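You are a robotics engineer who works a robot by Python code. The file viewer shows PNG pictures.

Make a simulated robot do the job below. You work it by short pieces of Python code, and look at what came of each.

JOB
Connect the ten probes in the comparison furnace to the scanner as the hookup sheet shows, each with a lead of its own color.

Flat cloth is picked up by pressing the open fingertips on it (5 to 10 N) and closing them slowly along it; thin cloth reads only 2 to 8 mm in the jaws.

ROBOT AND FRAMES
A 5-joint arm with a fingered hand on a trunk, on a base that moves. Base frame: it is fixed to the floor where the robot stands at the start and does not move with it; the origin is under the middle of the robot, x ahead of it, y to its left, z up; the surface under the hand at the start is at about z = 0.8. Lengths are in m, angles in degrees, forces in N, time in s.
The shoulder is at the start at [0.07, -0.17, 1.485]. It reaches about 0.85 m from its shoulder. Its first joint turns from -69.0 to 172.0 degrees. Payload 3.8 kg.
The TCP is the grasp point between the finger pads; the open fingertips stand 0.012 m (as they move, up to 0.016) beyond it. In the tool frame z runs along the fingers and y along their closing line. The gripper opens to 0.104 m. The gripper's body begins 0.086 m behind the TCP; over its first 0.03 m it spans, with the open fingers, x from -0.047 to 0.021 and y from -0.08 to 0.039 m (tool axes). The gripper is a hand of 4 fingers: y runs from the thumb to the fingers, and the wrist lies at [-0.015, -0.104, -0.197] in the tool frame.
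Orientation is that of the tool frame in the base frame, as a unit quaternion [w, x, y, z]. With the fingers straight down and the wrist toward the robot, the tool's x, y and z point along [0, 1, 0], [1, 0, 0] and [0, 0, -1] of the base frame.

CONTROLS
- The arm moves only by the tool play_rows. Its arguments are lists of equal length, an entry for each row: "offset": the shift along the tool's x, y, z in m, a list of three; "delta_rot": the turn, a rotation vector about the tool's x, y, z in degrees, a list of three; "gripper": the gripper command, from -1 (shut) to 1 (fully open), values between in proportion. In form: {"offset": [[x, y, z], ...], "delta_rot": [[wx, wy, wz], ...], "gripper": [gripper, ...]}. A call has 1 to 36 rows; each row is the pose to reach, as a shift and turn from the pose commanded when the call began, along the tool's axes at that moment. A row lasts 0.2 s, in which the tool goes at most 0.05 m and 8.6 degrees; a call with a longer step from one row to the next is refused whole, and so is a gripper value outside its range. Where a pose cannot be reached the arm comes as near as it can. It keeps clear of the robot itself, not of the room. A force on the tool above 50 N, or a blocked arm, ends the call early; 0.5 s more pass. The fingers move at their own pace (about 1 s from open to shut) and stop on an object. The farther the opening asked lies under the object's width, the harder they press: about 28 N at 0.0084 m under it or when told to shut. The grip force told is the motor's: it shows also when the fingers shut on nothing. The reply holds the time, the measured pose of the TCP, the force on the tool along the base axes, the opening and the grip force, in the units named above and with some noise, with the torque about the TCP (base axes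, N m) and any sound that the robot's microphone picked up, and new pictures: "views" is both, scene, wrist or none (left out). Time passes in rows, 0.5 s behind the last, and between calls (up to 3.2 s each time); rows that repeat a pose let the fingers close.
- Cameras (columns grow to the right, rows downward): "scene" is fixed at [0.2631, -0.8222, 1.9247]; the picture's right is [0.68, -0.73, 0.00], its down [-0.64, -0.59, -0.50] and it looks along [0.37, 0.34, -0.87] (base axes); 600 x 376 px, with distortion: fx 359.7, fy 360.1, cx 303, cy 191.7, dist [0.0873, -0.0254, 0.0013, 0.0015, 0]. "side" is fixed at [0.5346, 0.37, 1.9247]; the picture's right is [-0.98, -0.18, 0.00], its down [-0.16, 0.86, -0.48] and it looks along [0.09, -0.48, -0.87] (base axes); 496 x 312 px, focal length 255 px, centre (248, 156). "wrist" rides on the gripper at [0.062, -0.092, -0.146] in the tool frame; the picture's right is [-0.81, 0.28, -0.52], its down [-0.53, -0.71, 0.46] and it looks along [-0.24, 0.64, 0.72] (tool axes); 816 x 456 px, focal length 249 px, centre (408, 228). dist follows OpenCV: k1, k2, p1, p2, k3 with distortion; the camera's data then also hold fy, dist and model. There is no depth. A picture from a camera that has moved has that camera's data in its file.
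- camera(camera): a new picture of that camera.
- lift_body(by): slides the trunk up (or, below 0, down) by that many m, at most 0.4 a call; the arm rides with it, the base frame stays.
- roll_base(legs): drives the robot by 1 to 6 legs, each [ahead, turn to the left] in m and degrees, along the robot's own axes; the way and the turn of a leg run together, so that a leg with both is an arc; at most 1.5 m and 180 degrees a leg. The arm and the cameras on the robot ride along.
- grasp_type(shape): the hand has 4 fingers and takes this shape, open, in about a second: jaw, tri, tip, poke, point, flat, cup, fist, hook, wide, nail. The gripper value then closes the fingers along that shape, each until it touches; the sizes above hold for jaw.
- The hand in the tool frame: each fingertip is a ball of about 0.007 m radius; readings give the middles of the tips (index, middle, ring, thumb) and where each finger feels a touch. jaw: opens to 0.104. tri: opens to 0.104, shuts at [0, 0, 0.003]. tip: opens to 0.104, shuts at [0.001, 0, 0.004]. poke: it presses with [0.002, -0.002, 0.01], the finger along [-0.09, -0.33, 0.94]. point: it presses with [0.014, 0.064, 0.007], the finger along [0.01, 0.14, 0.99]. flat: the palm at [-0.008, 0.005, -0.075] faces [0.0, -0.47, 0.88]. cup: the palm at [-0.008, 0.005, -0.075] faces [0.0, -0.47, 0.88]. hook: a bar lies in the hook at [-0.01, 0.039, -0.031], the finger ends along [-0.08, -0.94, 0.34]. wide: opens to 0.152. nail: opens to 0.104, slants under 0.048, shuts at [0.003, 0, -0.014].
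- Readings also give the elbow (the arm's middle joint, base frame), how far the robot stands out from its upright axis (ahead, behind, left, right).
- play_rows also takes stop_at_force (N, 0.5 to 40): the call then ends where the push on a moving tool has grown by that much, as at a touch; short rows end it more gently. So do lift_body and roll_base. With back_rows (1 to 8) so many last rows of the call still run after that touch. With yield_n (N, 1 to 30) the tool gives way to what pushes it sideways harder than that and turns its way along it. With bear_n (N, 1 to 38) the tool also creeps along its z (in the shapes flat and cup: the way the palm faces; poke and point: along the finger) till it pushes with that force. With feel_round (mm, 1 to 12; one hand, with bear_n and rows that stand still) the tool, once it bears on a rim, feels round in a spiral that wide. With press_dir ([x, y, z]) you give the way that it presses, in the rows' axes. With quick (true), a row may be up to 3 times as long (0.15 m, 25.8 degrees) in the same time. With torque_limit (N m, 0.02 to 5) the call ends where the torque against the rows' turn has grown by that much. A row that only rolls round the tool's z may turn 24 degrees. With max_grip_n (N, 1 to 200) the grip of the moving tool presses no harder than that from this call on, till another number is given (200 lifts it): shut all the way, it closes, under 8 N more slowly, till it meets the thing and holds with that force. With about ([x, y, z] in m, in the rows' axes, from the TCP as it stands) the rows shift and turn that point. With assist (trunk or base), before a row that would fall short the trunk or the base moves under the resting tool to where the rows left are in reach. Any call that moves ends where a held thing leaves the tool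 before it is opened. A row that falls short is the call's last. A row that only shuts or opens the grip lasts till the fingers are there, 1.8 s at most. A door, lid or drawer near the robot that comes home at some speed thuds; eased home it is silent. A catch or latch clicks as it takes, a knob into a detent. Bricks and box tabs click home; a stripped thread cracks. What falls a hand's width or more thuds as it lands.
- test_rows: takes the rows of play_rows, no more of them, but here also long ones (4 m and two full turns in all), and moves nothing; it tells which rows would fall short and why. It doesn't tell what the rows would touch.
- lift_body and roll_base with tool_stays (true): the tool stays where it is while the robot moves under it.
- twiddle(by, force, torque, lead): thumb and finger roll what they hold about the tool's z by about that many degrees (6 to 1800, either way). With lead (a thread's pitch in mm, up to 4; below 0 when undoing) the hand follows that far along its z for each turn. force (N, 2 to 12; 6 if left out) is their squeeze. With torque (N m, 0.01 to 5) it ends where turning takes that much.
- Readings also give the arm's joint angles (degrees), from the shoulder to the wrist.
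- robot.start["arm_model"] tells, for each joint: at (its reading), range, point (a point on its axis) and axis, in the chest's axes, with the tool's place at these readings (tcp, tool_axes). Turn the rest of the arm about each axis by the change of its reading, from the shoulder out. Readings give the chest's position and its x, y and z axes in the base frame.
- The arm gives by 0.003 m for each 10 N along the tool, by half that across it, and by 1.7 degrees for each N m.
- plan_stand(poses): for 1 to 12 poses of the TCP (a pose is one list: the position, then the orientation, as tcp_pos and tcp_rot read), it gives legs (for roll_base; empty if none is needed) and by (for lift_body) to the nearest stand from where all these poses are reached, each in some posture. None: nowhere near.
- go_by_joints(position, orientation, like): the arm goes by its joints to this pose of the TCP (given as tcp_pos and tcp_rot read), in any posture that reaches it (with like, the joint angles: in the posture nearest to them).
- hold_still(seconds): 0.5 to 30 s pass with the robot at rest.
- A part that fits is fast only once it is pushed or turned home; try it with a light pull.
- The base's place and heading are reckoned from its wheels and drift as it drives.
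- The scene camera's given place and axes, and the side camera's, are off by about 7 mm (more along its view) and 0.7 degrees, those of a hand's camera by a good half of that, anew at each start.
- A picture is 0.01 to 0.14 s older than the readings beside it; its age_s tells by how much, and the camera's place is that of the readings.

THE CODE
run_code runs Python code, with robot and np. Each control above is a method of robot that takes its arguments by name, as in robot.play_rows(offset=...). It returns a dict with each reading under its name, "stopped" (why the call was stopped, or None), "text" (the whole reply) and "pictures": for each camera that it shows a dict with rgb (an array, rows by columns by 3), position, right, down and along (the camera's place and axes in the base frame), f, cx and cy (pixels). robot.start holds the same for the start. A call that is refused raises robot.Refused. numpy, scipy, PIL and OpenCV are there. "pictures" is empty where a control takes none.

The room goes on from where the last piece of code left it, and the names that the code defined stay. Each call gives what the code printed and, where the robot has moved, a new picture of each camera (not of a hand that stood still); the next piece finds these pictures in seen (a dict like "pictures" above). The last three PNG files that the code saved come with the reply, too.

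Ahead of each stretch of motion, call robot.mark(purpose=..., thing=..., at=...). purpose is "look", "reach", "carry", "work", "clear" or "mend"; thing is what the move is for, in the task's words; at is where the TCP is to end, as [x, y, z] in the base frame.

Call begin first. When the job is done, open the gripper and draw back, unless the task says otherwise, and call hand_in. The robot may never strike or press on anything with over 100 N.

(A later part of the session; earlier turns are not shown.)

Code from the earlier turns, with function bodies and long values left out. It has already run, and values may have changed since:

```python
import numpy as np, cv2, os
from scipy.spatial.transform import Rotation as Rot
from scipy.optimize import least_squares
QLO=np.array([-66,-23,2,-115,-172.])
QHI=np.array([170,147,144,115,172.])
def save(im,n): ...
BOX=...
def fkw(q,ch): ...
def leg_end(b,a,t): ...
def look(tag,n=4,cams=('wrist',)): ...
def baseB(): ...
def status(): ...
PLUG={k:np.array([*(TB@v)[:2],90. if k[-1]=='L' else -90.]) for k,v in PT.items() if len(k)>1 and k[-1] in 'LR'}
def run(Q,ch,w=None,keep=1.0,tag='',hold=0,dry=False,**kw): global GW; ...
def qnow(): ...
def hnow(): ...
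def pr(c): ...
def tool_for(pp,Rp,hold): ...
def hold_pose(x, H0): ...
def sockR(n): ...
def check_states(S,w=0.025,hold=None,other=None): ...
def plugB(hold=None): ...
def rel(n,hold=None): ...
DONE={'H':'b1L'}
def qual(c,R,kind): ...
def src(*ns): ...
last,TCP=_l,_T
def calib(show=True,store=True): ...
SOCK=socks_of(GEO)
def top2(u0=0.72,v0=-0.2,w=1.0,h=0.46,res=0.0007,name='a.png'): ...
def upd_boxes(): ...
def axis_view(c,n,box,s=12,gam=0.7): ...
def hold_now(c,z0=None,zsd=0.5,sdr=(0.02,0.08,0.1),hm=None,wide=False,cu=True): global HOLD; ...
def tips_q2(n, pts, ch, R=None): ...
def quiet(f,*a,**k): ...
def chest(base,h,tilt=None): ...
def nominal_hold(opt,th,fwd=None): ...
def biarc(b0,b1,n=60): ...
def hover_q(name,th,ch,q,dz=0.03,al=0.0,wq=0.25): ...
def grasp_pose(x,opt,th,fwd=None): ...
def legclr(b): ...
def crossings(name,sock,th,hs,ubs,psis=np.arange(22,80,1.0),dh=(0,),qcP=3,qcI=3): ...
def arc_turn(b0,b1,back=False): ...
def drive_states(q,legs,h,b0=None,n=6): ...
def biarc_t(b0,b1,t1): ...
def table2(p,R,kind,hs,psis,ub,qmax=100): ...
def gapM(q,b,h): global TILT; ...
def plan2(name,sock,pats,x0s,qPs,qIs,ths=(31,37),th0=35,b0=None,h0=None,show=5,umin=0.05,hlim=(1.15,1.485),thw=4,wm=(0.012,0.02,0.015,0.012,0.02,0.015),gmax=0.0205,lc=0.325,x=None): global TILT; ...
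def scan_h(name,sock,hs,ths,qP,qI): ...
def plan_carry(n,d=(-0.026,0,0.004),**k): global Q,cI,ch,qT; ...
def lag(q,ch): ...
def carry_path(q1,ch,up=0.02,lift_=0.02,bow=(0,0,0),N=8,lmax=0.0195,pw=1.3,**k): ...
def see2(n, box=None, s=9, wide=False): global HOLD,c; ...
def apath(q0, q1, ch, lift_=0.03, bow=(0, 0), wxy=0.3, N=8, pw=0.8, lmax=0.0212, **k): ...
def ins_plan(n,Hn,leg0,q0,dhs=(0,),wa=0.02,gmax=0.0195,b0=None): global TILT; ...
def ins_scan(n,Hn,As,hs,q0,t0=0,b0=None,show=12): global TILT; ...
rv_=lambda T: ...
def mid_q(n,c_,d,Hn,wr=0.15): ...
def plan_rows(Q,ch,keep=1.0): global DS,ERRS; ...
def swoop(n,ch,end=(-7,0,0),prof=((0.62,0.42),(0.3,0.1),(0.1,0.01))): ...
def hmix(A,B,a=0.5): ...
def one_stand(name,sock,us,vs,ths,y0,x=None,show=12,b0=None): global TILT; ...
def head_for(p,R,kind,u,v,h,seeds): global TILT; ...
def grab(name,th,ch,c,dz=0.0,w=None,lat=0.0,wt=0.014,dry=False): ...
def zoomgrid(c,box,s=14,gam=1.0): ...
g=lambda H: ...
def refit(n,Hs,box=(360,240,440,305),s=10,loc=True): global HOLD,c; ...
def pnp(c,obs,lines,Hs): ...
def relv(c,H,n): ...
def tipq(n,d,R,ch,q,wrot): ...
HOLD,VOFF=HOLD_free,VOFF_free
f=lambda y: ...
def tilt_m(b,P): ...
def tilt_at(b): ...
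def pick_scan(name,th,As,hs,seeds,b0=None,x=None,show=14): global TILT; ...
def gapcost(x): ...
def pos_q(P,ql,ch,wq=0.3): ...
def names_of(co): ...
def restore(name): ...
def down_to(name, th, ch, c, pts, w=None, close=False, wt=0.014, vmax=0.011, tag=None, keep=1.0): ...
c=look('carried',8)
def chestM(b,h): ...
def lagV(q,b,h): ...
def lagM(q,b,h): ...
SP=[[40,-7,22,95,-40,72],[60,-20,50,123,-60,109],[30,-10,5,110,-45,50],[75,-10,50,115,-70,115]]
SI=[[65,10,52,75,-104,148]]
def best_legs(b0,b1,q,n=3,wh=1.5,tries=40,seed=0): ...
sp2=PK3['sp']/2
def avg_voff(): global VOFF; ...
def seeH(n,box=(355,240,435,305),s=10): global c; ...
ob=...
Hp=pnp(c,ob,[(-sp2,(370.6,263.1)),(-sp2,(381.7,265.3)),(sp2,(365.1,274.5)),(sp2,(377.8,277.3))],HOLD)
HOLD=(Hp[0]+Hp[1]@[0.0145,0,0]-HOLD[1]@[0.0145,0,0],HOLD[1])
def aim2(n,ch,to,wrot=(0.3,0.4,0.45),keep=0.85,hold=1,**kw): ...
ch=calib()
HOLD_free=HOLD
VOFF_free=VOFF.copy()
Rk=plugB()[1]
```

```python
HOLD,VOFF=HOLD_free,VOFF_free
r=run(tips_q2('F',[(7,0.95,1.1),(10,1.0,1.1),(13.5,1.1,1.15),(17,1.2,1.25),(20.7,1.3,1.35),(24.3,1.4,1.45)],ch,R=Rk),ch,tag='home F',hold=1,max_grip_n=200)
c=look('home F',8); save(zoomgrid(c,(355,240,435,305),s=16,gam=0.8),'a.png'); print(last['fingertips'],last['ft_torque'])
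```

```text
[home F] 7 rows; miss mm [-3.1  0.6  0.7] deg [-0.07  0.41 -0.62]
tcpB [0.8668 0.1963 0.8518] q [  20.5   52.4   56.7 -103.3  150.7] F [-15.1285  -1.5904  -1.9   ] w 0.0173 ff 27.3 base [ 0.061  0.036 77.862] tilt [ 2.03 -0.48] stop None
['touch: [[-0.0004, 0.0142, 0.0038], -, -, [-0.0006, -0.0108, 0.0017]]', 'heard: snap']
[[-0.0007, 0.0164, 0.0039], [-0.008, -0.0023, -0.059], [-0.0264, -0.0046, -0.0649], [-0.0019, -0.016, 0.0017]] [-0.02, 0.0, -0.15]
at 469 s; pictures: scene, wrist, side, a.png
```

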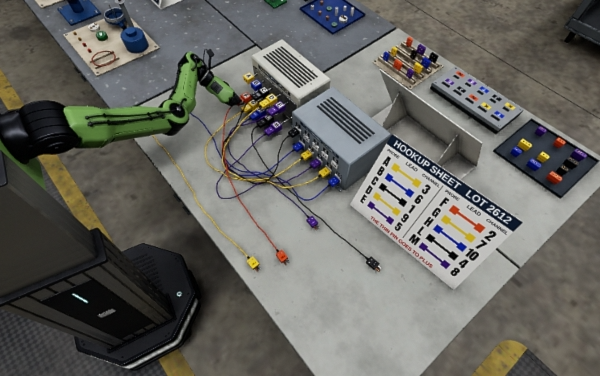

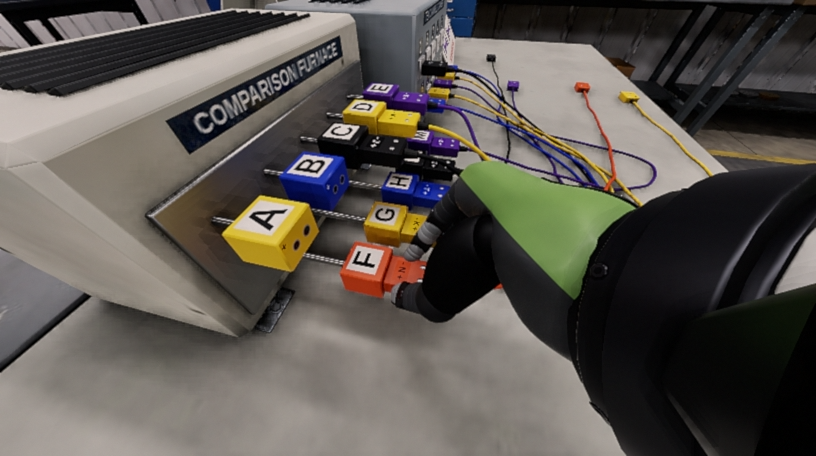

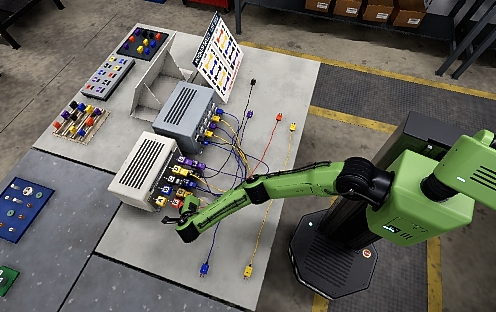

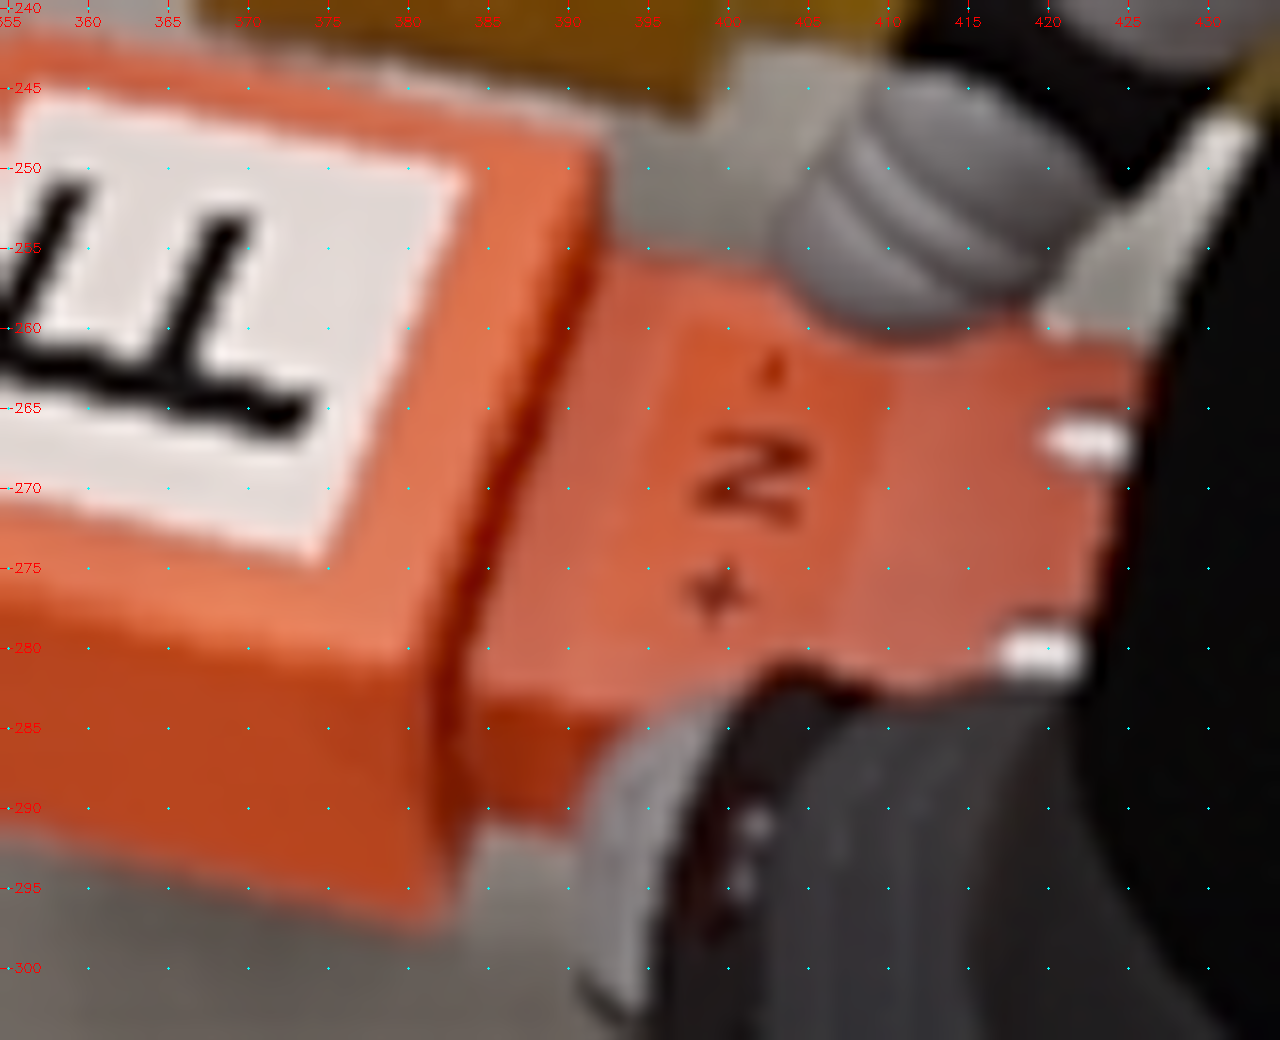

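```python
import time
DONE['F']='oL'; upd_boxes()
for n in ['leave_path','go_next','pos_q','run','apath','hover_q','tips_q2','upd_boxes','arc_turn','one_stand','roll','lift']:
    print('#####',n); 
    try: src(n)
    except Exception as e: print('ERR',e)
```

```text
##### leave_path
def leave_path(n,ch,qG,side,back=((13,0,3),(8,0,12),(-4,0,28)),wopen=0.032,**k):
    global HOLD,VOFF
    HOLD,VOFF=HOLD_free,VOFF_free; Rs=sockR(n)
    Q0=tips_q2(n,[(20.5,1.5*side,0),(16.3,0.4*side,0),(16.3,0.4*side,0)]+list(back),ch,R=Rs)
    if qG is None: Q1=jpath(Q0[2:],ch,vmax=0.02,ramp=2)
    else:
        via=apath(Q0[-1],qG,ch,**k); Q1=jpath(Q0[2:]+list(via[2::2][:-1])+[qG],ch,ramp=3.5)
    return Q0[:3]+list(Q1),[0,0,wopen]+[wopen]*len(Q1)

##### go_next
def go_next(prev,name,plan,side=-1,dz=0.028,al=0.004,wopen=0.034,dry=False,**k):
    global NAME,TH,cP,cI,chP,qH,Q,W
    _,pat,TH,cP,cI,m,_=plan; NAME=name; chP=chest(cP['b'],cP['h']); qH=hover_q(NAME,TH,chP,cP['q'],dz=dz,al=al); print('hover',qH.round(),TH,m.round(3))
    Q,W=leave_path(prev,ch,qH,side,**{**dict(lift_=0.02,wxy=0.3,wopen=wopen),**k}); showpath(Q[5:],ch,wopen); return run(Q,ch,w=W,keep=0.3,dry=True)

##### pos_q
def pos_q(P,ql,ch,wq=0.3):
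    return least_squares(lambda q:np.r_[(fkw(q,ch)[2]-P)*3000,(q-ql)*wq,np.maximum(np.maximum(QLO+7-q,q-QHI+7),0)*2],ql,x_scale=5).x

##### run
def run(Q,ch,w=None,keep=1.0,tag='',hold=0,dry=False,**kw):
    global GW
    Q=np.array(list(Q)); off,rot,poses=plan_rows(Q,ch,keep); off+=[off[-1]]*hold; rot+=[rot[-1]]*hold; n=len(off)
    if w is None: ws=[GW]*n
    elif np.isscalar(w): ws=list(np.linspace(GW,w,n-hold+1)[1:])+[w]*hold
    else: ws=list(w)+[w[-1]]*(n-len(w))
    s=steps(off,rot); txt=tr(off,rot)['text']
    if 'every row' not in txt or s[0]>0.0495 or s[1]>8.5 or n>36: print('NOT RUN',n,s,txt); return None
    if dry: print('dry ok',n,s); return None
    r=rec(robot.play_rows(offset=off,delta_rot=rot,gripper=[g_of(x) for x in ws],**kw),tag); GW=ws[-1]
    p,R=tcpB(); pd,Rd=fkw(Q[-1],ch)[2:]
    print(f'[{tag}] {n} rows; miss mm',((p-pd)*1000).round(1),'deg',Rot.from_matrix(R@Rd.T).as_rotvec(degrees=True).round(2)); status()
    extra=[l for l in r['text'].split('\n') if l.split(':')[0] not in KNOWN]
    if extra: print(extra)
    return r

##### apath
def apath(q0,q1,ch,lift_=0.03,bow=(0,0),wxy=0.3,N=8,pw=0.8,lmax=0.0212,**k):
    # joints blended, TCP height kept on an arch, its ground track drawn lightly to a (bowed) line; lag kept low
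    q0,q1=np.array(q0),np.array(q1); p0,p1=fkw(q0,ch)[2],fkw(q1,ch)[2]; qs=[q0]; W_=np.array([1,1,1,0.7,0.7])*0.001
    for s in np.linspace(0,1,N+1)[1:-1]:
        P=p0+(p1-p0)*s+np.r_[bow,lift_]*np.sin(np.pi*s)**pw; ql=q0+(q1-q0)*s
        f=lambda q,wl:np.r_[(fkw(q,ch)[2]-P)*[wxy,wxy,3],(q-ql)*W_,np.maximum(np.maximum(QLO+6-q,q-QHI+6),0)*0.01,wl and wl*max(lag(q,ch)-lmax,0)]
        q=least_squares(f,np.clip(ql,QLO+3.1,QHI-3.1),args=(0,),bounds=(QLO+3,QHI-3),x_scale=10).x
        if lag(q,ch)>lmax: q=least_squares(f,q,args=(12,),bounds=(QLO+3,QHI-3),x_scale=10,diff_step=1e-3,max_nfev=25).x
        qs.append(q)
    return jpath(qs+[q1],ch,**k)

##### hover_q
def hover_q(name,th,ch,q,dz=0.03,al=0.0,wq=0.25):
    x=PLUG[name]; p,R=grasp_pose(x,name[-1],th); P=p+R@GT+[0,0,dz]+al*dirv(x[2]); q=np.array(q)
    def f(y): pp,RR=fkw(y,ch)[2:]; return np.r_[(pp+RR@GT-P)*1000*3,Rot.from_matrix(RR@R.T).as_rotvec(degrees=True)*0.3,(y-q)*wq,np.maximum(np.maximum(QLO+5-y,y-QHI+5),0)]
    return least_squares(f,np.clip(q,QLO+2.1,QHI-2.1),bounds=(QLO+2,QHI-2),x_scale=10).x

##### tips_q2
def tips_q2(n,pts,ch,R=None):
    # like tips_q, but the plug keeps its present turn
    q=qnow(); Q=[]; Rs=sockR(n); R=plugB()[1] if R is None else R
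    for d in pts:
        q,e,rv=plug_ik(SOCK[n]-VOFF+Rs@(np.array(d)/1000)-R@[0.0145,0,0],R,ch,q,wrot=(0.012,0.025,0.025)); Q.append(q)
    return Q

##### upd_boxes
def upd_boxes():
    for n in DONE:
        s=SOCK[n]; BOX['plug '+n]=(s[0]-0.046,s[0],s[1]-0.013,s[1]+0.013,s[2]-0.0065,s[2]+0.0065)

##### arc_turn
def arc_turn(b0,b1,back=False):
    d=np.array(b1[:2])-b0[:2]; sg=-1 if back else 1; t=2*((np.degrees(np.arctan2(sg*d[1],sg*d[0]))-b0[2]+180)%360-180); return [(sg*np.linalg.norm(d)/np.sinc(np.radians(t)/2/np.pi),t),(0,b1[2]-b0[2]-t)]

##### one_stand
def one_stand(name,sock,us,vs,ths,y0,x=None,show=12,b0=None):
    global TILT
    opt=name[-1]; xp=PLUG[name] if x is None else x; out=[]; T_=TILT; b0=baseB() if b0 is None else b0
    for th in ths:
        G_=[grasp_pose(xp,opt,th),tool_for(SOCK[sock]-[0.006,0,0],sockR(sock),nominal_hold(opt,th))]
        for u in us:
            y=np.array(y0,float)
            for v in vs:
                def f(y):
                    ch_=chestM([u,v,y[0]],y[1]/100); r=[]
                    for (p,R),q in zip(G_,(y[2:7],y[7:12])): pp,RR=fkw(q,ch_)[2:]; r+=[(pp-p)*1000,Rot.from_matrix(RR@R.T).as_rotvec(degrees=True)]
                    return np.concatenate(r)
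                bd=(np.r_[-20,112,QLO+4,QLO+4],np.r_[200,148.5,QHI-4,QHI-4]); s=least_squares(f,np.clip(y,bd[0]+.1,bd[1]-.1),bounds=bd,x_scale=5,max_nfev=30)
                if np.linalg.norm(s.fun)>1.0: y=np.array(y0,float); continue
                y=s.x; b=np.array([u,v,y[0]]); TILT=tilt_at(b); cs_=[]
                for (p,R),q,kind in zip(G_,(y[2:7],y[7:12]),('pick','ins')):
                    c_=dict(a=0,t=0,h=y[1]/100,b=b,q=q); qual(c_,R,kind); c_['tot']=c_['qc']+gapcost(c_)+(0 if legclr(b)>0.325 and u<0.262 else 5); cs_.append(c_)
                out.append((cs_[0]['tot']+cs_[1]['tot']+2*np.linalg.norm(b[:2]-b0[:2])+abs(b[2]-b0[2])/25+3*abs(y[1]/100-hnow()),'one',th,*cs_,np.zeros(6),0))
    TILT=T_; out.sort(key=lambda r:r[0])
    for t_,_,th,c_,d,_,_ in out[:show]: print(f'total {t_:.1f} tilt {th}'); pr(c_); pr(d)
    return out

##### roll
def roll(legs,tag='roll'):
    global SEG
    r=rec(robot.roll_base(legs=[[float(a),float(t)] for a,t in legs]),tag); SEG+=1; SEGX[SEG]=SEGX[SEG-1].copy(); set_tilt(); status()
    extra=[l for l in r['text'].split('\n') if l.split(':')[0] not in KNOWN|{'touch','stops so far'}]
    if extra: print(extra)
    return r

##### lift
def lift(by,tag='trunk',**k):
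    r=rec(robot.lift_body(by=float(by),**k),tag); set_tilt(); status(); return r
at 469 s; pictures: none, as the robot has not moved
```

```python
status(); print(baseB(),hnow(),qnow())
top2(u0=0.70,v0=-0.05,w=1.4,h=0.56,res=0.0009)
```

```text
tcpB [0.8668 0.1963 0.8518] q [  20.5   52.4   56.7 -103.3  150.7] F [-15.1285  -1.5904  -1.9   ] w 0.0173 ff 27.3 base [ 0.061  0.036 77.862] tilt [ 2.03 -0.48] stop None
[ 0.0609  0.0364 77.8617] 1.2396999999999998 [  20.6177   52.3496   55.8591 -102.4704  150.6102]
at 469 s; pictures: a.png
```

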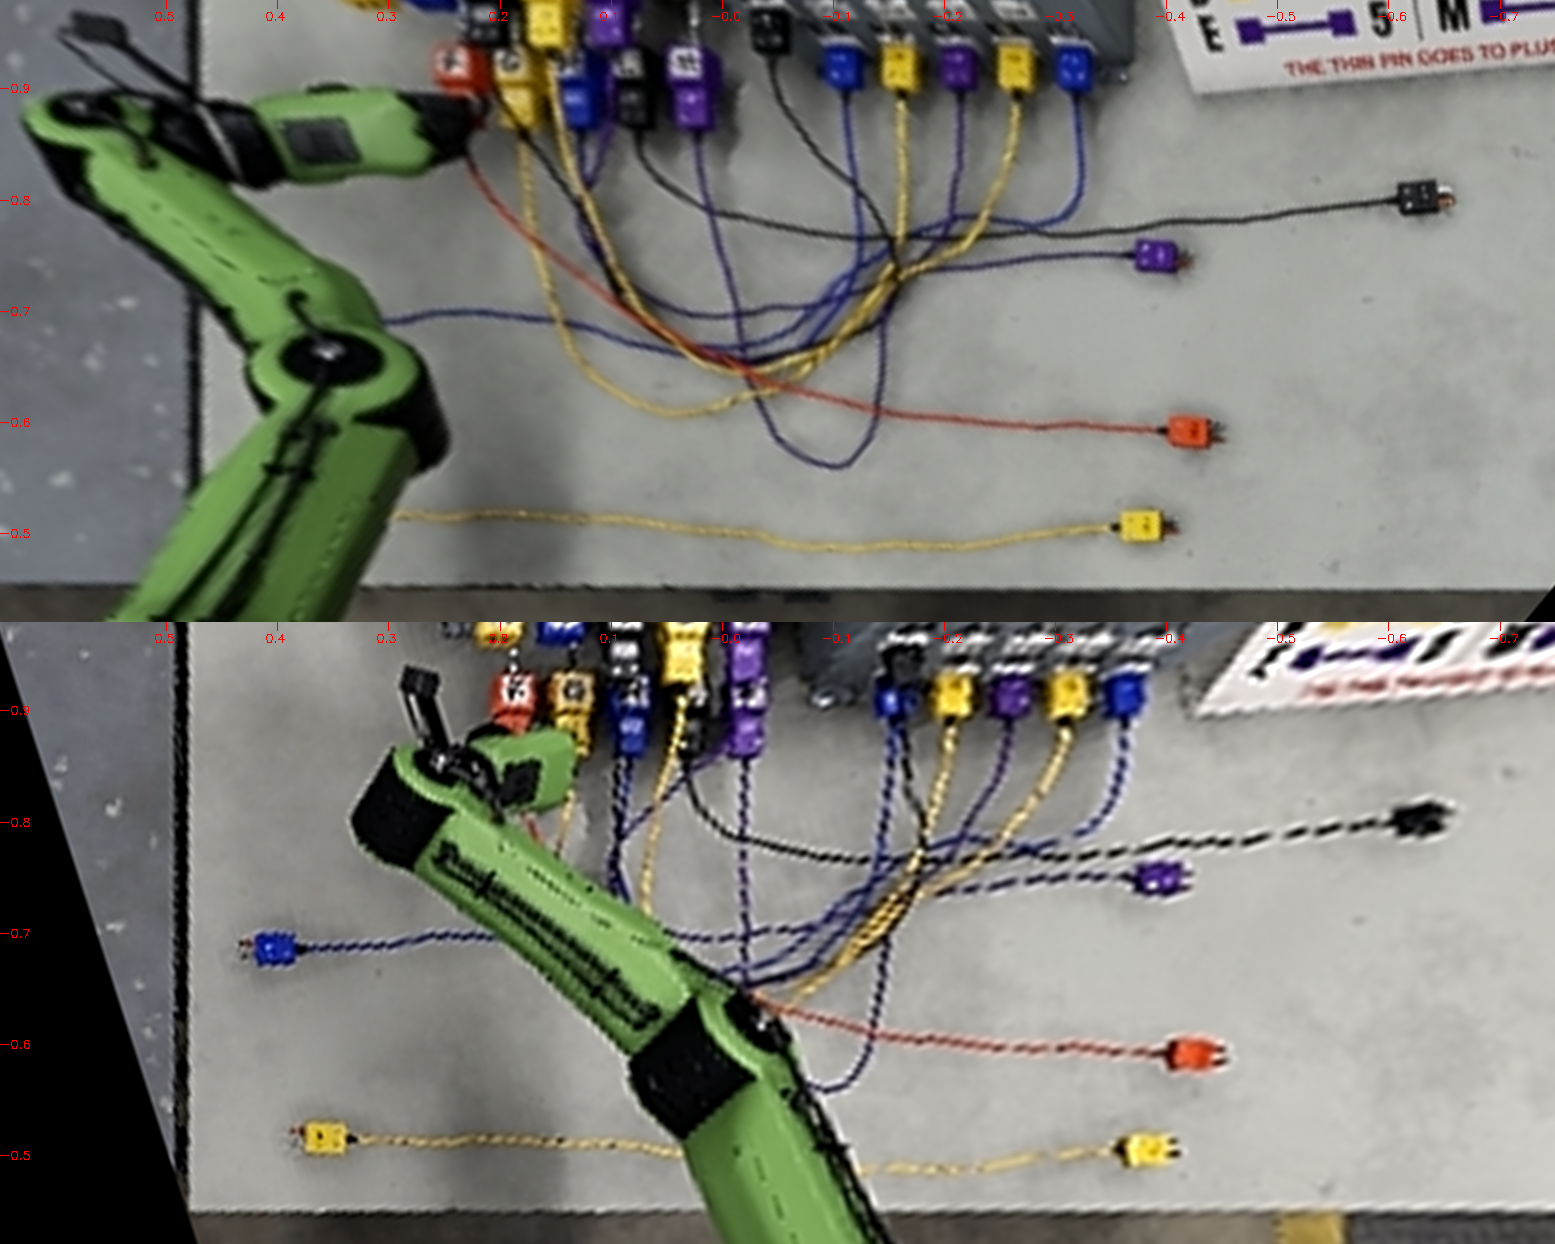

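```python
TILT=tilt_at(baseB())
print(PLUG['b2L'],PLUG['y3L'])
t0=time.time()
OS=one_stand('b2L','B',[0.06,0.1],[0.04,0.1,0.15,0.2,0.25],[31,35,39],[62,124,-10,50,115,-70,115,10,52,75,-104,148],show=10)
print(time.time()-t0)
```

```text
[ 0.6836  0.3978 91.4769] [ 0.518  0.352 90.   ]
total 2.8 tilt 39
a 0.000 t 0.0 h 1.241 b [ 0.06   0.15  65.004] q [-16.  47. 105. -47. 108.] k [0.6 0.3 0.4] ax [-0.3  0.8  0.4] s 0.12 gap 18 qc 0.2 tot 0.3
a 0.000 t 0.0 h 1.241 b [ 0.06   0.15  65.004] q [  12.   57.   74. -101.  146.] k [ 0.8  1.4 -0.5] ax [-0.8 -0.3 -0.5] s 0.18 gap 13 qc 1.7 tot 1.7
total 2.9 tilt 39
a 0.000 t 0.0 h 1.240 b [ 0.1    0.25  54.313] q [-22.  44. 114. -45. 102.] k [0.7 0.4 0.3] ax [-0.3  0.8  0.5] s 0.12 gap 13 qc 0.2 tot 0.2
a 0.000 t 0.0 h 1.240 b [ 0.1    0.25  54.313] q [   7.   56.   88. -103.  145.] k [-0.6 -1.3  0.6] ax [0.8 0.4 0.5] s 0.18 gap 12 qc 1.2 tot 1.2
total 2.9 tilt 39
a 0.000 t 0.0 h 1.256 b [ 0.06   0.2   60.726] q [-19.  47. 104. -41. 108.] k [0.7 0.4 0.3] ax [-0.4  0.8  0.4] s 0.12 gap 17 qc 0.1 tot 0.1
a 0.000 t 0.0 h 1.256 b [ 0.06   0.2   60.726] q [ 10.  56.  74. -97. 146.] k [ 0.8  1.3 -0.6] ax [-0.8 -0.3 -0.5] s 0.17 gap 9 qc 1.7 tot 1.7
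total 3.1 tilt 35
a 0.000 t 0.0 h 1.265 b [ 0.1    0.25  54.504] q [-19.  39. 111. -47.  95.] k [0.7 0.2 0.3] ax [-0.2  0.8  0.5] s 0.13 gap 19 qc 0.2 tot 0.5
a 0.000 t 0.0 h 1.265 b [ 0.1    0.25  54.504] q [   8.   54.   84. -102.  142.] k [-0.6 -1.3  0.6] ax [0.8 0.3 0.4] s 0.18 gap 15 qc 1.2 tot 1.2
total 3.2 tilt 39
a 0.000 t 0.0 h 1.272 b [ 0.06   0.25  56.774] q [-22.  48. 102. -34. 107.] k [0.7 0.6 0.1] ax [-0.4  0.8  0.4] s 0.13 gap 17 qc 0.1 tot 0.1
a 0.000 t 0.0 h 1.272 b [ 0.06   0.25  56.774] q [  9.  56.  73. -91. 145.] k [ 0.8  1.1 -0.7] ax [-0.8 -0.4 -0.5] s 0.17 gap 11 qc 1.7 tot 1.7
total 3.6 tilt 35
a 0.000 t 0.0 h 1.284 b [ 0.06   0.2   61.187] q [-17.  43. 101. -42. 101.] k [0.7 0.2 0.3] ax [-0.2  0.9  0.4] s 0.13 gap 20 qc 0.1 tot 0.7
a 0.000 t 0.0 h 1.284 b [ 0.06   0.2   61.187] q [ 12.  54.  69. -94. 143.] k [ 0.9  1.2 -0.6] ax [-0.8 -0.3 -0.5] s 0.17 gap 11 qc 1.7 tot 1.7
total 3.7 tilt 35
a 0.000 t 0.0 h 1.304 b [ 0.06   0.25  57.652] q [-20.  43.  98. -35. 100.] k [0.7 0.3 0.2] ax [-0.2  0.9  0.4] s 0.13 gap 19 qc 0.1 tot 0.5
a 0.000 t 0.0 h 1.304 b [ 0.06   0.25  57.652] q [ 11.  54.  66. -88. 142.] k [ 0.9  1.1 -0.7] ax [-0.8 -0.3 -0.4] s 0.16 gap 13 qc 1.7 tot 1.7
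total 4.0 tilt 39
a 0.000 t 0.0 h 1.229 b [ 0.06  0.1  69.52] q [-12.  47. 105. -52. 110.] k [0.6 0.1 0.5] ax [-0.3  0.8  0.4] s 0.12 gap 21 qc 0.4 tot 1.4
a 0.000 t 0.0 h 1.229 b [ 0.06  0.1  69.52] q [  14.   58.   73. -105.  147.] k [ 0.8  1.5 -0.4] ax [-0.8 -0.3 -0.5] s 0.18 gap 18 qc 2.0 tot 2.1
total 4.3 tilt 35
a 0.000 t 0.0 h 1.264 b [ 0.06   0.15  65.181] q [-13.  43. 102. -49. 102.] k [0.7 0.1 0.5] ax [-0.2  0.9  0.4] s 0.13 gap 22 qc 0.2 tot 1.7
a 0.000 t 0.0 h 1.264 b [ 0.06   0.15  65.181] q [  14.   55.   69. -100.  143.] k [ 0.9  1.3 -0.5] ax [-0.8 -0.3 -0.5] s 0.17 gap 15 qc 1.8 tot 1.8
total 4.4 tilt 31
a 0.000 t 0.0 h 1.325 b [ 0.06   0.25  58.092] q [-18.  40.  95. -37.  95.] k [0.7 0.1 0.3] ax [-0.2  0.9  0.4] s 0.14 gap 21 qc 0.1 tot 1.0
a 0.000 t 0.0 h 1.325 b [ 0.06   0.25  58.092] q [ 14.  52.  60. -86. 139.] k [ 1.   1.  -0.7] ax [-0.9 -0.3 -0.4] s 0.16 gap 15 qc 1.9 tot 1.9
6.159343004226685
at 469 s; pictures: none, as the robot has not moved
```

```python
for (u,v) in [(0.06,0.15),(0.08,0.2),(0.1,0.25),(0.04,0.18)]:
  for th in (35,39):
    a=head_for(*grasp_pose(PLUG['y3L'],'L',th),'pick',u,v,1.24,SP); b=head_for(*tool_for(SOCK['A']-[0.006,0,0],sockR('A'),nominal_hold('L',th)),'ins',u,v,1.24,SI)
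    print(u,v,th,round(legclr([u,v,60]),3))
    for x in (a,b):
        if x: pr(x)
        else: print(None)
for i in (0,1): print(arc_turn(baseB(),OS[i][3]['b']),biarc(baseB(),OS[i][3]['b']))
```

```text
0.06 0.15 35 0.501
None
a 0.000 t 0.0 h 1.240 b [ 0.06   0.15  69.317] q [  17.   57.   69. -105.  143.] k [-0.9 -1.4  0.4] ax [0.8 0.2 0.5] s 0.18 gap 19 qc 2.0 tot 2.4
0.06 0.15 39 0.501
a 0.000 t 0.0 h 1.240 b [ 0.06   0.15  28.645] q [-12. -16. 117. -51.  32.] k [ 0.1 -0.7 -0.2] ax [0.7 0.  0.7] s 0.19 gap 5 qc 1.5 tot 1.5
a 0.000 t 0.0 h 1.240 b [ 0.06   0.15  69.806] q [  13.   58.   72. -104.  148.] k [ 0.8  1.4 -0.5] ax [-0.8 -0.3 -0.5] s 0.18 gap 19 qc 1.8 tot 2.0
0.08 0.2 35 0.461
a 0.000 t 0.0 h 1.240 b [ 0.08   0.2   29.855] q [-19. -10. 125. -54.  35.] k [ 0.2 -0.7 -0.1] ax [0.7 0.1 0.7] s 0.19 gap 4 qc 0.1 tot 0.1
a 0.000 t 0.0 h 1.240 b [ 0.08   0.2   63.754] q [  14.   55.   78. -107.  143.] k [ 0.7  1.4 -0.4] ax [-0.8 -0.3 -0.5] s 0.18 gap 21 qc 2.3 tot 3.5
0.08 0.2 39 0.461
a 0.000 t 0.0 h 1.240 b [ 0.08   0.2   36.339] q [-22.  -0. 126. -49.  51.] k [ 0.3 -0.4 -0. ] ax [0.5 0.3 0.8] s 0.19 gap 6 qc 0.0 tot 0.0
a 0.000 t 0.0 h 1.240 b [ 0.08   0.2   64.361] q [  10.   57.   81. -106.  148.] k [ 0.6  1.4 -0.5] ax [-0.8 -0.3 -0.5] s 0.18 gap 20 qc 1.8 tot 2.6
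0.1 0.25 35 0.424
a 0.000 t 0.0 h 1.240 b [ 0.1    0.25  34.079] q [-28.   2. 131. -51.  49.] k [ 0.3 -0.4  0. ] ax [0.5 0.4 0.8] s 0.18 gap 9 qc 0.0 tot 0.0
a 0.000 t 0.0 h 1.240 b [ 0.1    0.25  58.481] q [  11.   55.   86. -109.  142.] k [-0.6 -1.4  0.4] ax [0.8 0.3 0.5] s 0.18 gap 23 qc 2.8 tot 4.7
0.1 0.25 39 0.424
a 0.000 t 0.0 h 1.240 b [ 0.1    0.25  36.948] q [-31.   8. 131. -46.  59.] k [ 0.3 -0.1  0. ] ax [0.4 0.5 0.8] s 0.14 gap 10 qc 0.0 tot 0.0
a 0.000 t 0.0 h 1.240 b [ 0.1    0.25  59.164] q [   7.   56.   88. -107.  147.] k [-0.5 -1.4  0.5] ax [0.8 0.4 0.5] s 0.18 gap 21 qc 2.1 tot 3.2
0.04 0.18 35 0.506
a 0.000 t 0.0 h 1.240 b [ 0.04   0.18  32.053] q [-11.  -5. 120. -56.  42.] k [ 0.4 -0.7 -0.1] ax [0.6 0.3 0.8] s 0.19 gap 2 qc 0.1 tot 0.1
a 0.000 t 0.0 h 1.240 b [ 0.04   0.18  67.308] q [ 19.  57.  64. -99. 140.] k [-1.1 -1.3  0.4] ax [0.8 0.2 0.6] s 0.18 gap 14 qc 2.5 tot 2.5
0.04 0.18 39 0.506
a 0.000 t 0.0 h 1.240 b [ 0.04   0.18  40.136] q [-17.   9. 123. -50.  62.] k [ 0.5 -0.4  0.1] ax [0.3 0.5 0.8] s 0.19 gap 5 qc 0.1 tot 0.1
a 0.000 t 0.0 h 1.240 b [ 0.04   0.18  67.706] q [ 15.  58.  67. -98. 146.] k [ 1.   1.4 -0.5] ax [-0.8 -0.2 -0.6] s 0.18 gap 13 qc 2.3 tot 2.3
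[(np.float64(0.11453451570356557), np.float64(25.21661456566676)), (0, np.float64(-38.07395296376765))] (np.float64(2.120160466211407), [(np.float64(0.33097395518241235), np.float64(0.0)), (np.float64(-0.22195950996127328), np.float64(-12.857338398100893))])
[(np.float64(0.2171865318461373), np.float64(3.547451381515657)), (0, np.float64(-27.096264709624222))] (np.float64(1.593355210784659), [(np.float64(0.2312115031458623), np.float64(2.0)), (np.float64(-0.014489835684295769), np.float64(-25.548813328108565))])
at 469 s; pictures: none, as the robot has not moved
```

```python
def arc_stand(name,sock,As,ths,y0,x=None,show=8,b0=None):
    global TILT
    opt=name[-1]; xp=PLUG[name] if x is None else x; out=[]; T_=TILT; b0=baseB() if b0 is None else b0
    for th in ths:
        G_=[grasp_pose(xp,opt,th),tool_for(SOCK[sock]-[0.006,0,0],sockR(sock),nominal_hold(opt,th))]; y=np.array(y0,float)
        for a in As:
            def f(y):
                ch_=chestM(np.array(leg_end(b0,a,y[0])),y[1]/100); r=[]
                for (p,R),q in zip(G_,(y[2:7],y[7:12])): pp,RR=fkw(q,ch_)[2:]; r+=[(pp-p)*1000,Rot.from_matrix(RR@R.T).as_rotvec(degrees=True)]
                return np.concatenate(r)
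            bd=(np.r_[-90,112,QLO+4,QLO+4],np.r_[90,148.5,QHI-4,QHI-4]); s=least_squares(f,np.clip(y,bd[0]+.1,bd[1]-.1),bounds=bd,x_scale=5,max_nfev=30)
            if np.linalg.norm(s.fun)>1.0: y=np.array(y0,float); continue
            y=s.x; b=np.array(leg_end(b0,a,y[0])); TILT=tilt_at(b); cs_=[]
            for (p,R),q,kind in zip(G_,(y[2:7],y[7:12]),('pick','ins')):
                c_=dict(a=a,t=y[0],h=y[1]/100,b=b,q=q); qual(c_,R,kind); c_['tot']=c_['qc']+gapcost(c_)+(0 if legclr(b)>0.325 and b[0]<0.262 else 5); cs_.append(c_)
            out.append((cs_[0]['tot']+cs_[1]['tot']+2*abs(a)+abs(y[0])/25+3*abs(y[1]/100-hnow()),'one',th,*cs_,np.zeros(6),0))
    TILT=T_; out.sort(key=lambda r:r[0])
    for t_,_,th,c_,d,_,_ in out[:show]: print(f'total {t_:.1f} tilt {th}',round(legclr(d['b']),3)); pr(c_); pr(d)
    return out
AS=arc_stand('b2L','B',[0.1,0.14,0.18,0.22,0.26],[35,37,39,41],[-18,124,-10,50,115,-70,115,10,52,75,-104,148])
```

```text
total 8.5 tilt 39 0.483
a 0.100 t -12.9 h 1.219 b [ 0.093  0.131 64.92 ] q [-13.  42. 112. -56. 103.] k [0.7 0.  0.5] ax [-0.3  0.8  0.5] s 0.13 gap 22 qc 1.3 tot 3.0
a 0.100 t -12.9 h 1.219 b [ 0.093  0.131 64.92 ] q [  11.   57.   85. -111.  147.] k [-0.6 -1.5  0.4] ax [0.8 0.3 0.5] s 0.18 gap 19 qc 4.5 tot 4.8
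total 10.4 tilt 37 0.483
a 0.100 t -13.1 h 1.225 b [ 0.093  0.131 64.803] q [-12.  40. 112. -58. 100.] k [ 0.7 -0.1  0.5] ax [-0.2  0.8  0.5] s 0.14 gap 24 qc 1.3 tot 4.7
a 0.100 t -13.1 h 1.225 b [ 0.093  0.131 64.803] q [  12.   56.   83. -111.  145.] k [ 0.6  1.5 -0.4] ax [-0.8 -0.3 -0.5] s 0.18 gap 20 qc 4.5 tot 5.0
total 12.6 tilt 35 0.483
a 0.100 t -13.2 h 1.231 b [ 0.093  0.131 64.674] q [-10.  39. 111. -60.  97.] k [ 0.7 -0.2  0.5] ax [-0.1  0.8  0.5] s 0.14 gap 26 qc 1.3 tot 6.5
a 0.100 t -13.2 h 1.231 b [ 0.093  0.131 64.674] q [  14.   55.   82. -111.  143.] k [ 0.6  1.5 -0.4] ax [-0.8 -0.3 -0.5] s 0.18 gap 21 qc 4.5 tot 5.3
at 469 s; pictures: none, as the robot has not moved
```

```python
CAND=[]
for u,v in [(0.08,0.14),(0.085,0.17),(0.09,0.2),(0.095,0.22)]:
    o=one_stand('b2L','B',[u],[v],[37,39,41],[62,124,-10,50,115,-70,115,10,52,75,-104,148],show=3); CAND.append(o); print(arc_turn(baseB(),o[0][3]['b']))
```

```text
total 5.5 tilt 41
a 0.000 t 0.0 h 1.207 b [ 0.08   0.14  64.692] q [-15.  47. 113. -53. 109.] k [0.6 0.2 0.5] ax [-0.4  0.8  0.4] s 0.11 gap 17 qc 1.0 tot 1.0
a 0.000 t 0.0 h 1.207 b [ 0.08   0.14  64.692] q [  11.   59.   84. -109.  148.] k [ 0.6  1.5 -0.4] ax [-0.8 -0.3 -0.5] s 0.18 gap 18 qc 3.6 tot 3.6
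total 5.8 tilt 39
a 0.000 t 0.0 h 1.219 b [ 0.08   0.14  64.694] q [-14.  45. 111. -54. 106.] k [0.7 0.1 0.5] ax [-0.3  0.8  0.5] s 0.12 gap 20 qc 0.9 tot 1.6
a 0.000 t 0.0 h 1.219 b [ 0.08   0.14  64.694] q [  12.   57.   82. -109.  146.] k [ 0.7  1.5 -0.4] ax [-0.8 -0.3 -0.5] s 0.18 gap 19 qc 3.1 tot 3.4
total 7.1 tilt 37
a 0.000 t 0.0 h 1.229 b [ 0.08   0.14  64.652] q [-13.  42. 110. -55. 102.] k [ 0.7 -0.   0.5] ax [-0.2  0.8  0.5] s 0.13 gap 23 qc 0.9 tot 2.9
a 0.000 t 0.0 h 1.229 b [ 0.08   0.14  64.652] q [  13.   56.   80. -108.  145.] k [ 0.7  1.5 -0.4] ax [-0.8 -0.3 -0.5] s 0.18 gap 20 qc 2.8 tot 3.4
[(np.float64(0.10536421656945369), np.float64(3.4206413747651823)), (0, np.float64(-16.590820745396783))]
total 5.0 tilt 39
a 0.000 t 0.0 h 1.223 b [ 0.085  0.17  61.853] q [-16.  44. 113. -53. 104.] k [0.7 0.2 0.5] ax [-0.3  0.8  0.5] s 0.12 gap 19 qc 0.8 tot 1.0
a 0.000 t 0.0 h 1.223 b [ 0.085  0.17  61.853] q [  11.   57.   84. -108.  146.] k [ 0.6  1.4 -0.4] ax [-0.8 -0.3 -0.5] s 0.18 gap 19 qc 2.7 tot 3.0
total 5.1 tilt 41
a 0.000 t 0.0 h 1.210 b [ 0.085  0.17  61.813] q [-17.  47. 114. -52. 108.] k [0.6 0.3 0.5] ax [-0.4  0.8  0.4] s 0.11 gap 15 qc 0.9 tot 0.9
a 0.000 t 0.0 h 1.210 b [ 0.085  0.17  61.813] q [  10.   58.   87. -109.  147.] k [-0.6 -1.5  0.4] ax [0.8 0.3 0.5] s 0.18 gap 18 qc 3.1 tot 3.2
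total 6.1 tilt 37
a 0.000 t 0.0 h 1.233 b [ 0.085  0.17  61.832] q [-15.  42. 112. -54. 101.] k [0.7 0.1 0.5] ax [-0.2  0.8  0.5] s 0.13 gap 22 qc 0.7 tot 2.0
a 0.000 t 0.0 h 1.233 b [ 0.085  0.17  61.832] q [  12.   56.   82. -108.  144.] k [ 0.7  1.4 -0.4] ax [-0.8 -0.3 -0.5] s 0.18 gap 21 qc 2.4 tot 3.2
[(np.float64(0.13578461809922454), np.float64(3.853297633062766)), (0, np.float64(-19.862053486298407))]
total 3.6 tilt 39
a 0.000 t 0.0 h 1.229 b [ 0.09   0.2   58.983] q [-18.  44. 114. -50. 103.] k [0.7 0.3 0.4] ax [-0.3  0.8  0.5] s 0.12 gap 17 qc 0.5 tot 0.5
a 0.000 t 0.0 h 1.229 b [ 0.09   0.2   58.983] q [   9.   57.   86. -106.  145.] k [-0.6 -1.4  0.5] ax [0.8 0.3 0.5] s 0.18 gap 16 qc 1.9 tot 1.9
total 3.7 tilt 37
a 0.000 t 0.0 h 1.241 b [ 0.09   0.2   59.011] q [-17.  42. 112. -51. 100.] k [0.7 0.1 0.4] ax [-0.2  0.8  0.5] s 0.12 gap 20 qc 0.5 tot 0.9
a 0.000 t 0.0 h 1.241 b [ 0.09   0.2   59.011] q [  10.   55.   84. -106.  144.] k [ 0.6  1.4 -0.5] ax [-0.8 -0.3 -0.5] s 0.18 gap 17 qc 1.7 tot 1.7
total 4.1 tilt 41
a 0.000 t 0.0 h 1.215 b [ 0.09   0.2   58.877] q [-19.  47. 115. -49. 107.] k [0.7 0.4 0.4] ax [-0.4  0.8  0.4] s 0.11 gap 13 qc 0.6 tot 0.6
a 0.000 t 0.0 h 1.215 b [ 0.09   0.2   58.877] q [   8.   58.   88. -107.  147.] k [-0.6 -1.4  0.5] ax [0.8 0.3 0.5] s 0.18 gap 15 qc 2.3 tot 2.3
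[(np.float64(0.16620665609486873), np.float64(4.12759176705373)), (0, np.float64(-23.00633045707582))]
total 3.2 tilt 37
a 0.000 t 0.0 h 1.245 b [ 0.095  0.22  57.099] q [-18.  41. 113. -49.  99.] k [0.7 0.2 0.4] ax [-0.2  0.8  0.5] s 0.12 gap 18 qc 0.4 tot 0.5
a 0.000 t 0.0 h 1.245 b [ 0.095  0.22  57.099] q [   9.   55.   85. -105.  144.] k [-0.6 -1.3  0.5] ax [0.8 0.3 0.5] s 0.18 gap 16 qc 1.4 tot 1.4
total 3.3 tilt 39
a 0.000 t 0.0 h 1.232 b [ 0.095  0.22  57.037] q [-20.  44. 114. -48. 103.] k [0.7 0.3 0.4] ax [-0.3  0.8  0.5] s 0.11 gap 15 qc 0.4 tot 0.4
a 0.000 t 0.0 h 1.232 b [ 0.095  0.22  57.037] q [   8.   56.   87. -106.  145.] k [-0.6 -1.4  0.5] ax [0.8 0.3 0.5] s 0.18 gap 15 qc 1.7 tot 1.7
total 3.8 tilt 41
a 0.000 t 0.0 h 1.217 b [ 0.095  0.22  56.885] q [-21.  47. 116. -48. 107.] k [0.7 0.5 0.3] ax [-0.4  0.8  0.4] s 0.11 gap 12 qc 0.5 tot 0.5
a 0.000 t 0.0 h 1.217 b [ 0.095  0.22  56.885] q [   8.   58.   90. -107.  146.] k [-0.6 -1.4  0.5] ax [0.8 0.3 0.5] s 0.18 gap 13 qc 2.0 tot 2.0
[(np.float64(0.18676750827328462), np.float64(3.253567149203036)), (0, np.float64(-24.016709699134516))]
at 469 s; pictures: none, as the robot has not moved
```

```python
a=robot.camera(camera='scene')['pictures']['scene']['rgb']; b=robot.camera(camera='side')['pictures']['side']['rgb']
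save(cv2.resize(np.array(a),None,fx=2,fy=2,interpolation=cv2.INTER_CUBIC),'a.png'); save(cv2.resize(np.array(b),None,fx=2.4,fy=2.4,interpolation=cv2.INTER_CUBIC),'b.png')
print(BOX.keys())
```

```text
dict_keys(['table', 'scanner', 'furnace', 'fl', 'fu', 'plug H', 'plug L', 'plug C', 'plug 6', 'plug M', 'plug 7', 'plug 8', 'plug 9', 'plug 10', 'plug 1', 'board', 'bottle', 'plug E', 'plug D', 'plug G', 'plug F'])
at 469 s; pictures: a.png, b.png
```

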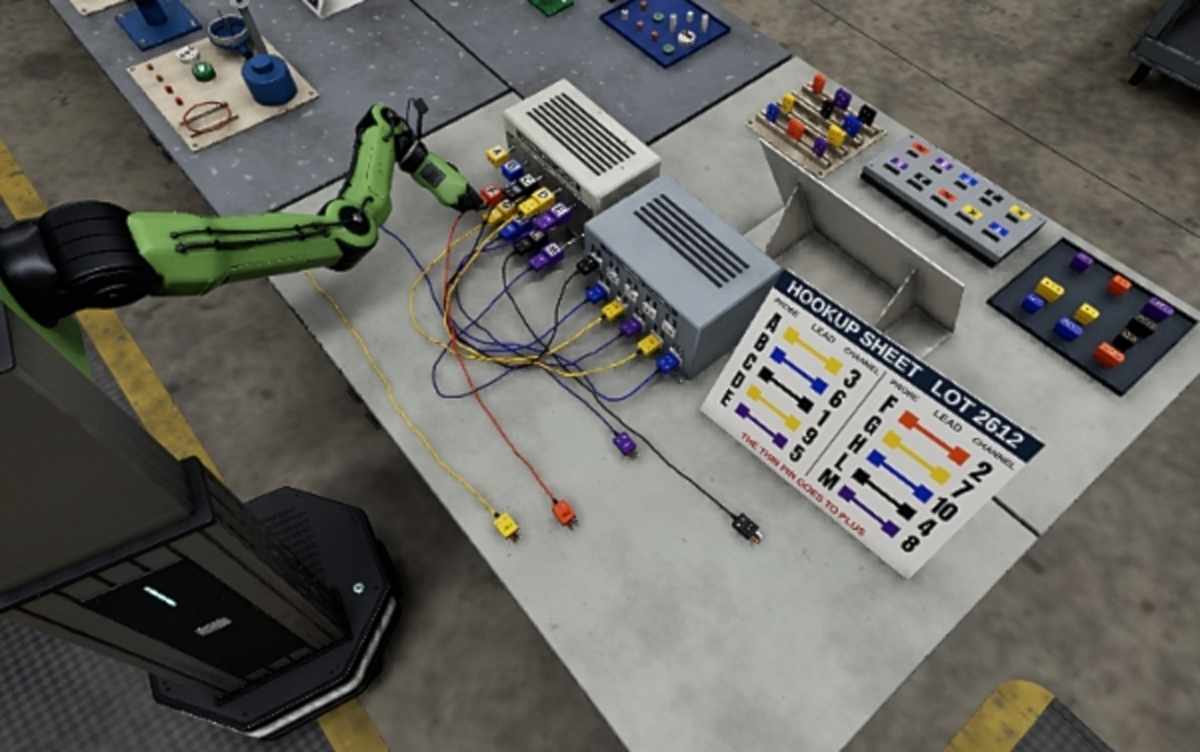

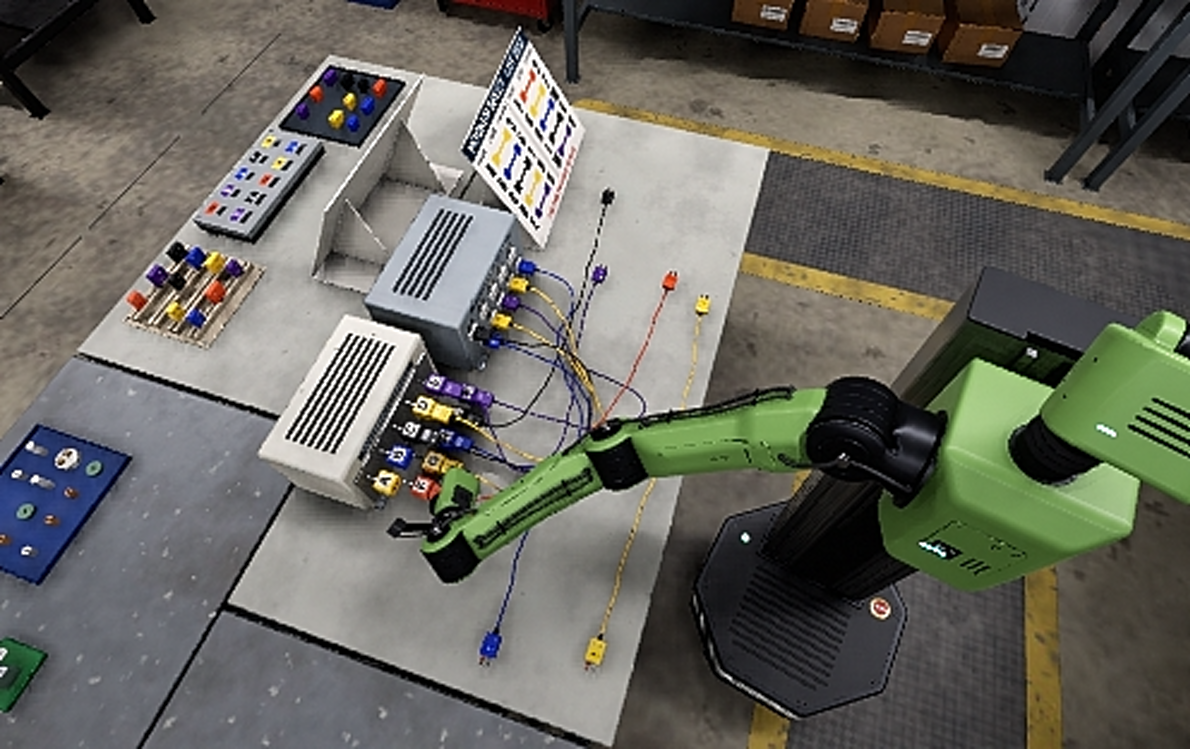

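```python
o=one_stand('b2L','B',[0.095],[0.22],[37.8],[62,124,-10,50,115,-70,115,10,52,75,-104,148],show=3)
_,_,TH,cP,cI,_,_=o[0]; NAME='b2L'
TILT=tilt_at(cP['b']); chP=chest(cP['b'],hnow()); qH=hover_q(NAME,TH,chP,cP['q'],dz=0.034,al=-0.015); TILT=tilt_at(baseB())
print(qH.round(), fkw(qH,chP)[2], fkw(qH,ch)[2])
LEGS=arc_turn(baseB(),cP['b']); print(LEGS)
S=drive_states(qH,LEGS,hnow()); print([fkw(*s)[2].round(2).tolist() for s in S]); print(check_states(S,0.034))
print(BOX['board'],BOX['bottle'])
print(best_legs(baseB(),cP['b'],qH,n=3,tries=12))
print(last['text'])
```

```text
total 3.1 tilt 37.8
a 0.000 t 0.0 h 1.240 b [ 0.095  0.22  57.085] q [-19.  42. 113. -49. 100.] k [0.7 0.3 0.4] ax [-0.3  0.8  0.5] s 0.12 gap 17 qc 0.4 tot 0.4
a 0.000 t 0.0 h 1.240 b [ 0.095  0.22  57.085] q [   9.   56.   86. -105.  144.] k [-0.6 -1.4  0.5] ax [0.8 0.3 0.5] s 0.18 gap 16 qc 1.5 tot 1.5
[-22.  51. 121. -55. 105.] [0.6837 0.3828 0.8443] [0.5549 0.3921 0.8506]
[(np.float64(0.18676750827328462), np.float64(3.253567149203036)), (0, np.float64(-24.030635978666815))]
[[0.56, 0.4, 0.84], [0.56, 0.44, 0.84], [0.56, 0.48, 0.84], [0.56, 0.52, 0.84], [0.57, 0.56, 0.84], [0.57, 0.61, 0.84], [0.57, 0.61, 0.84], [0.6, 0.57, 0.84], [0.63, 0.52, 0.84], [0.65, 0.48, 0.84], [0.67, 0.43, 0.84], [0.68, 0.38, 0.84]]
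gear 0.093 board bench 0.032 arm 0.14
(0.49, 0.8, 0.72, 1.1, 0.79, 0.86) (0.66, 0.8, 0.75, 1.0, 0.79, 1.05)
(np.float64(1.504775993267319), [[0.201, -0.081], [0.001, -19.93], [-0.016, -0.766]], np.float64(0.4345697750507414))
clock: 469.2
tcp_pos: [0.8757, 0.0701, 0.8522]
tcp_rot: [0.035, 0.956, -0.089, 0.276]
wrist_force: [-15.2, 0.6, -1.9]
ft_torque: [-0.02, 0.0, -0.15]
grip_width: 0.0173
finger_force: 27.3
shape: tip
fingertips: [[-0.0007, 0.0164, 0.0039], [-0.008, -0.0023, -0.059], [-0.0264, -0.0046, -0.0649], [-0.0019, -0.016, 0.0017]]
touch: [[-0.0004, 0.0142, 0.0038], -, -, [-0.0006, -0.0108, 0.0017]]
joint angles: [20.5, 52.4, 0.0, 56.7, 0.0, -103.3, 150.7]
elbow: [0.5274, 0.0297, 1.0536]
joints allow a turn about the tool's z of: [0.0, 0.0]
trunk travel left (down, up): [-0.688, 0.252]
robot x, y, heading: [0.0579, 0.0258, 69.6]
stands out: [0.474, 0.272, 0.31, 0.768]
chest position: [0.099, 0.0071, 1.2414]
chest axes: [[0.3494, 0.937, 0.0007], [-0.9364, 0.3492, 0.0364], [0.0339, -0.0134, 0.9993]]
heard: snap
stops so far: 3
at 469 s; pictures: none, as the robot has not moved
```

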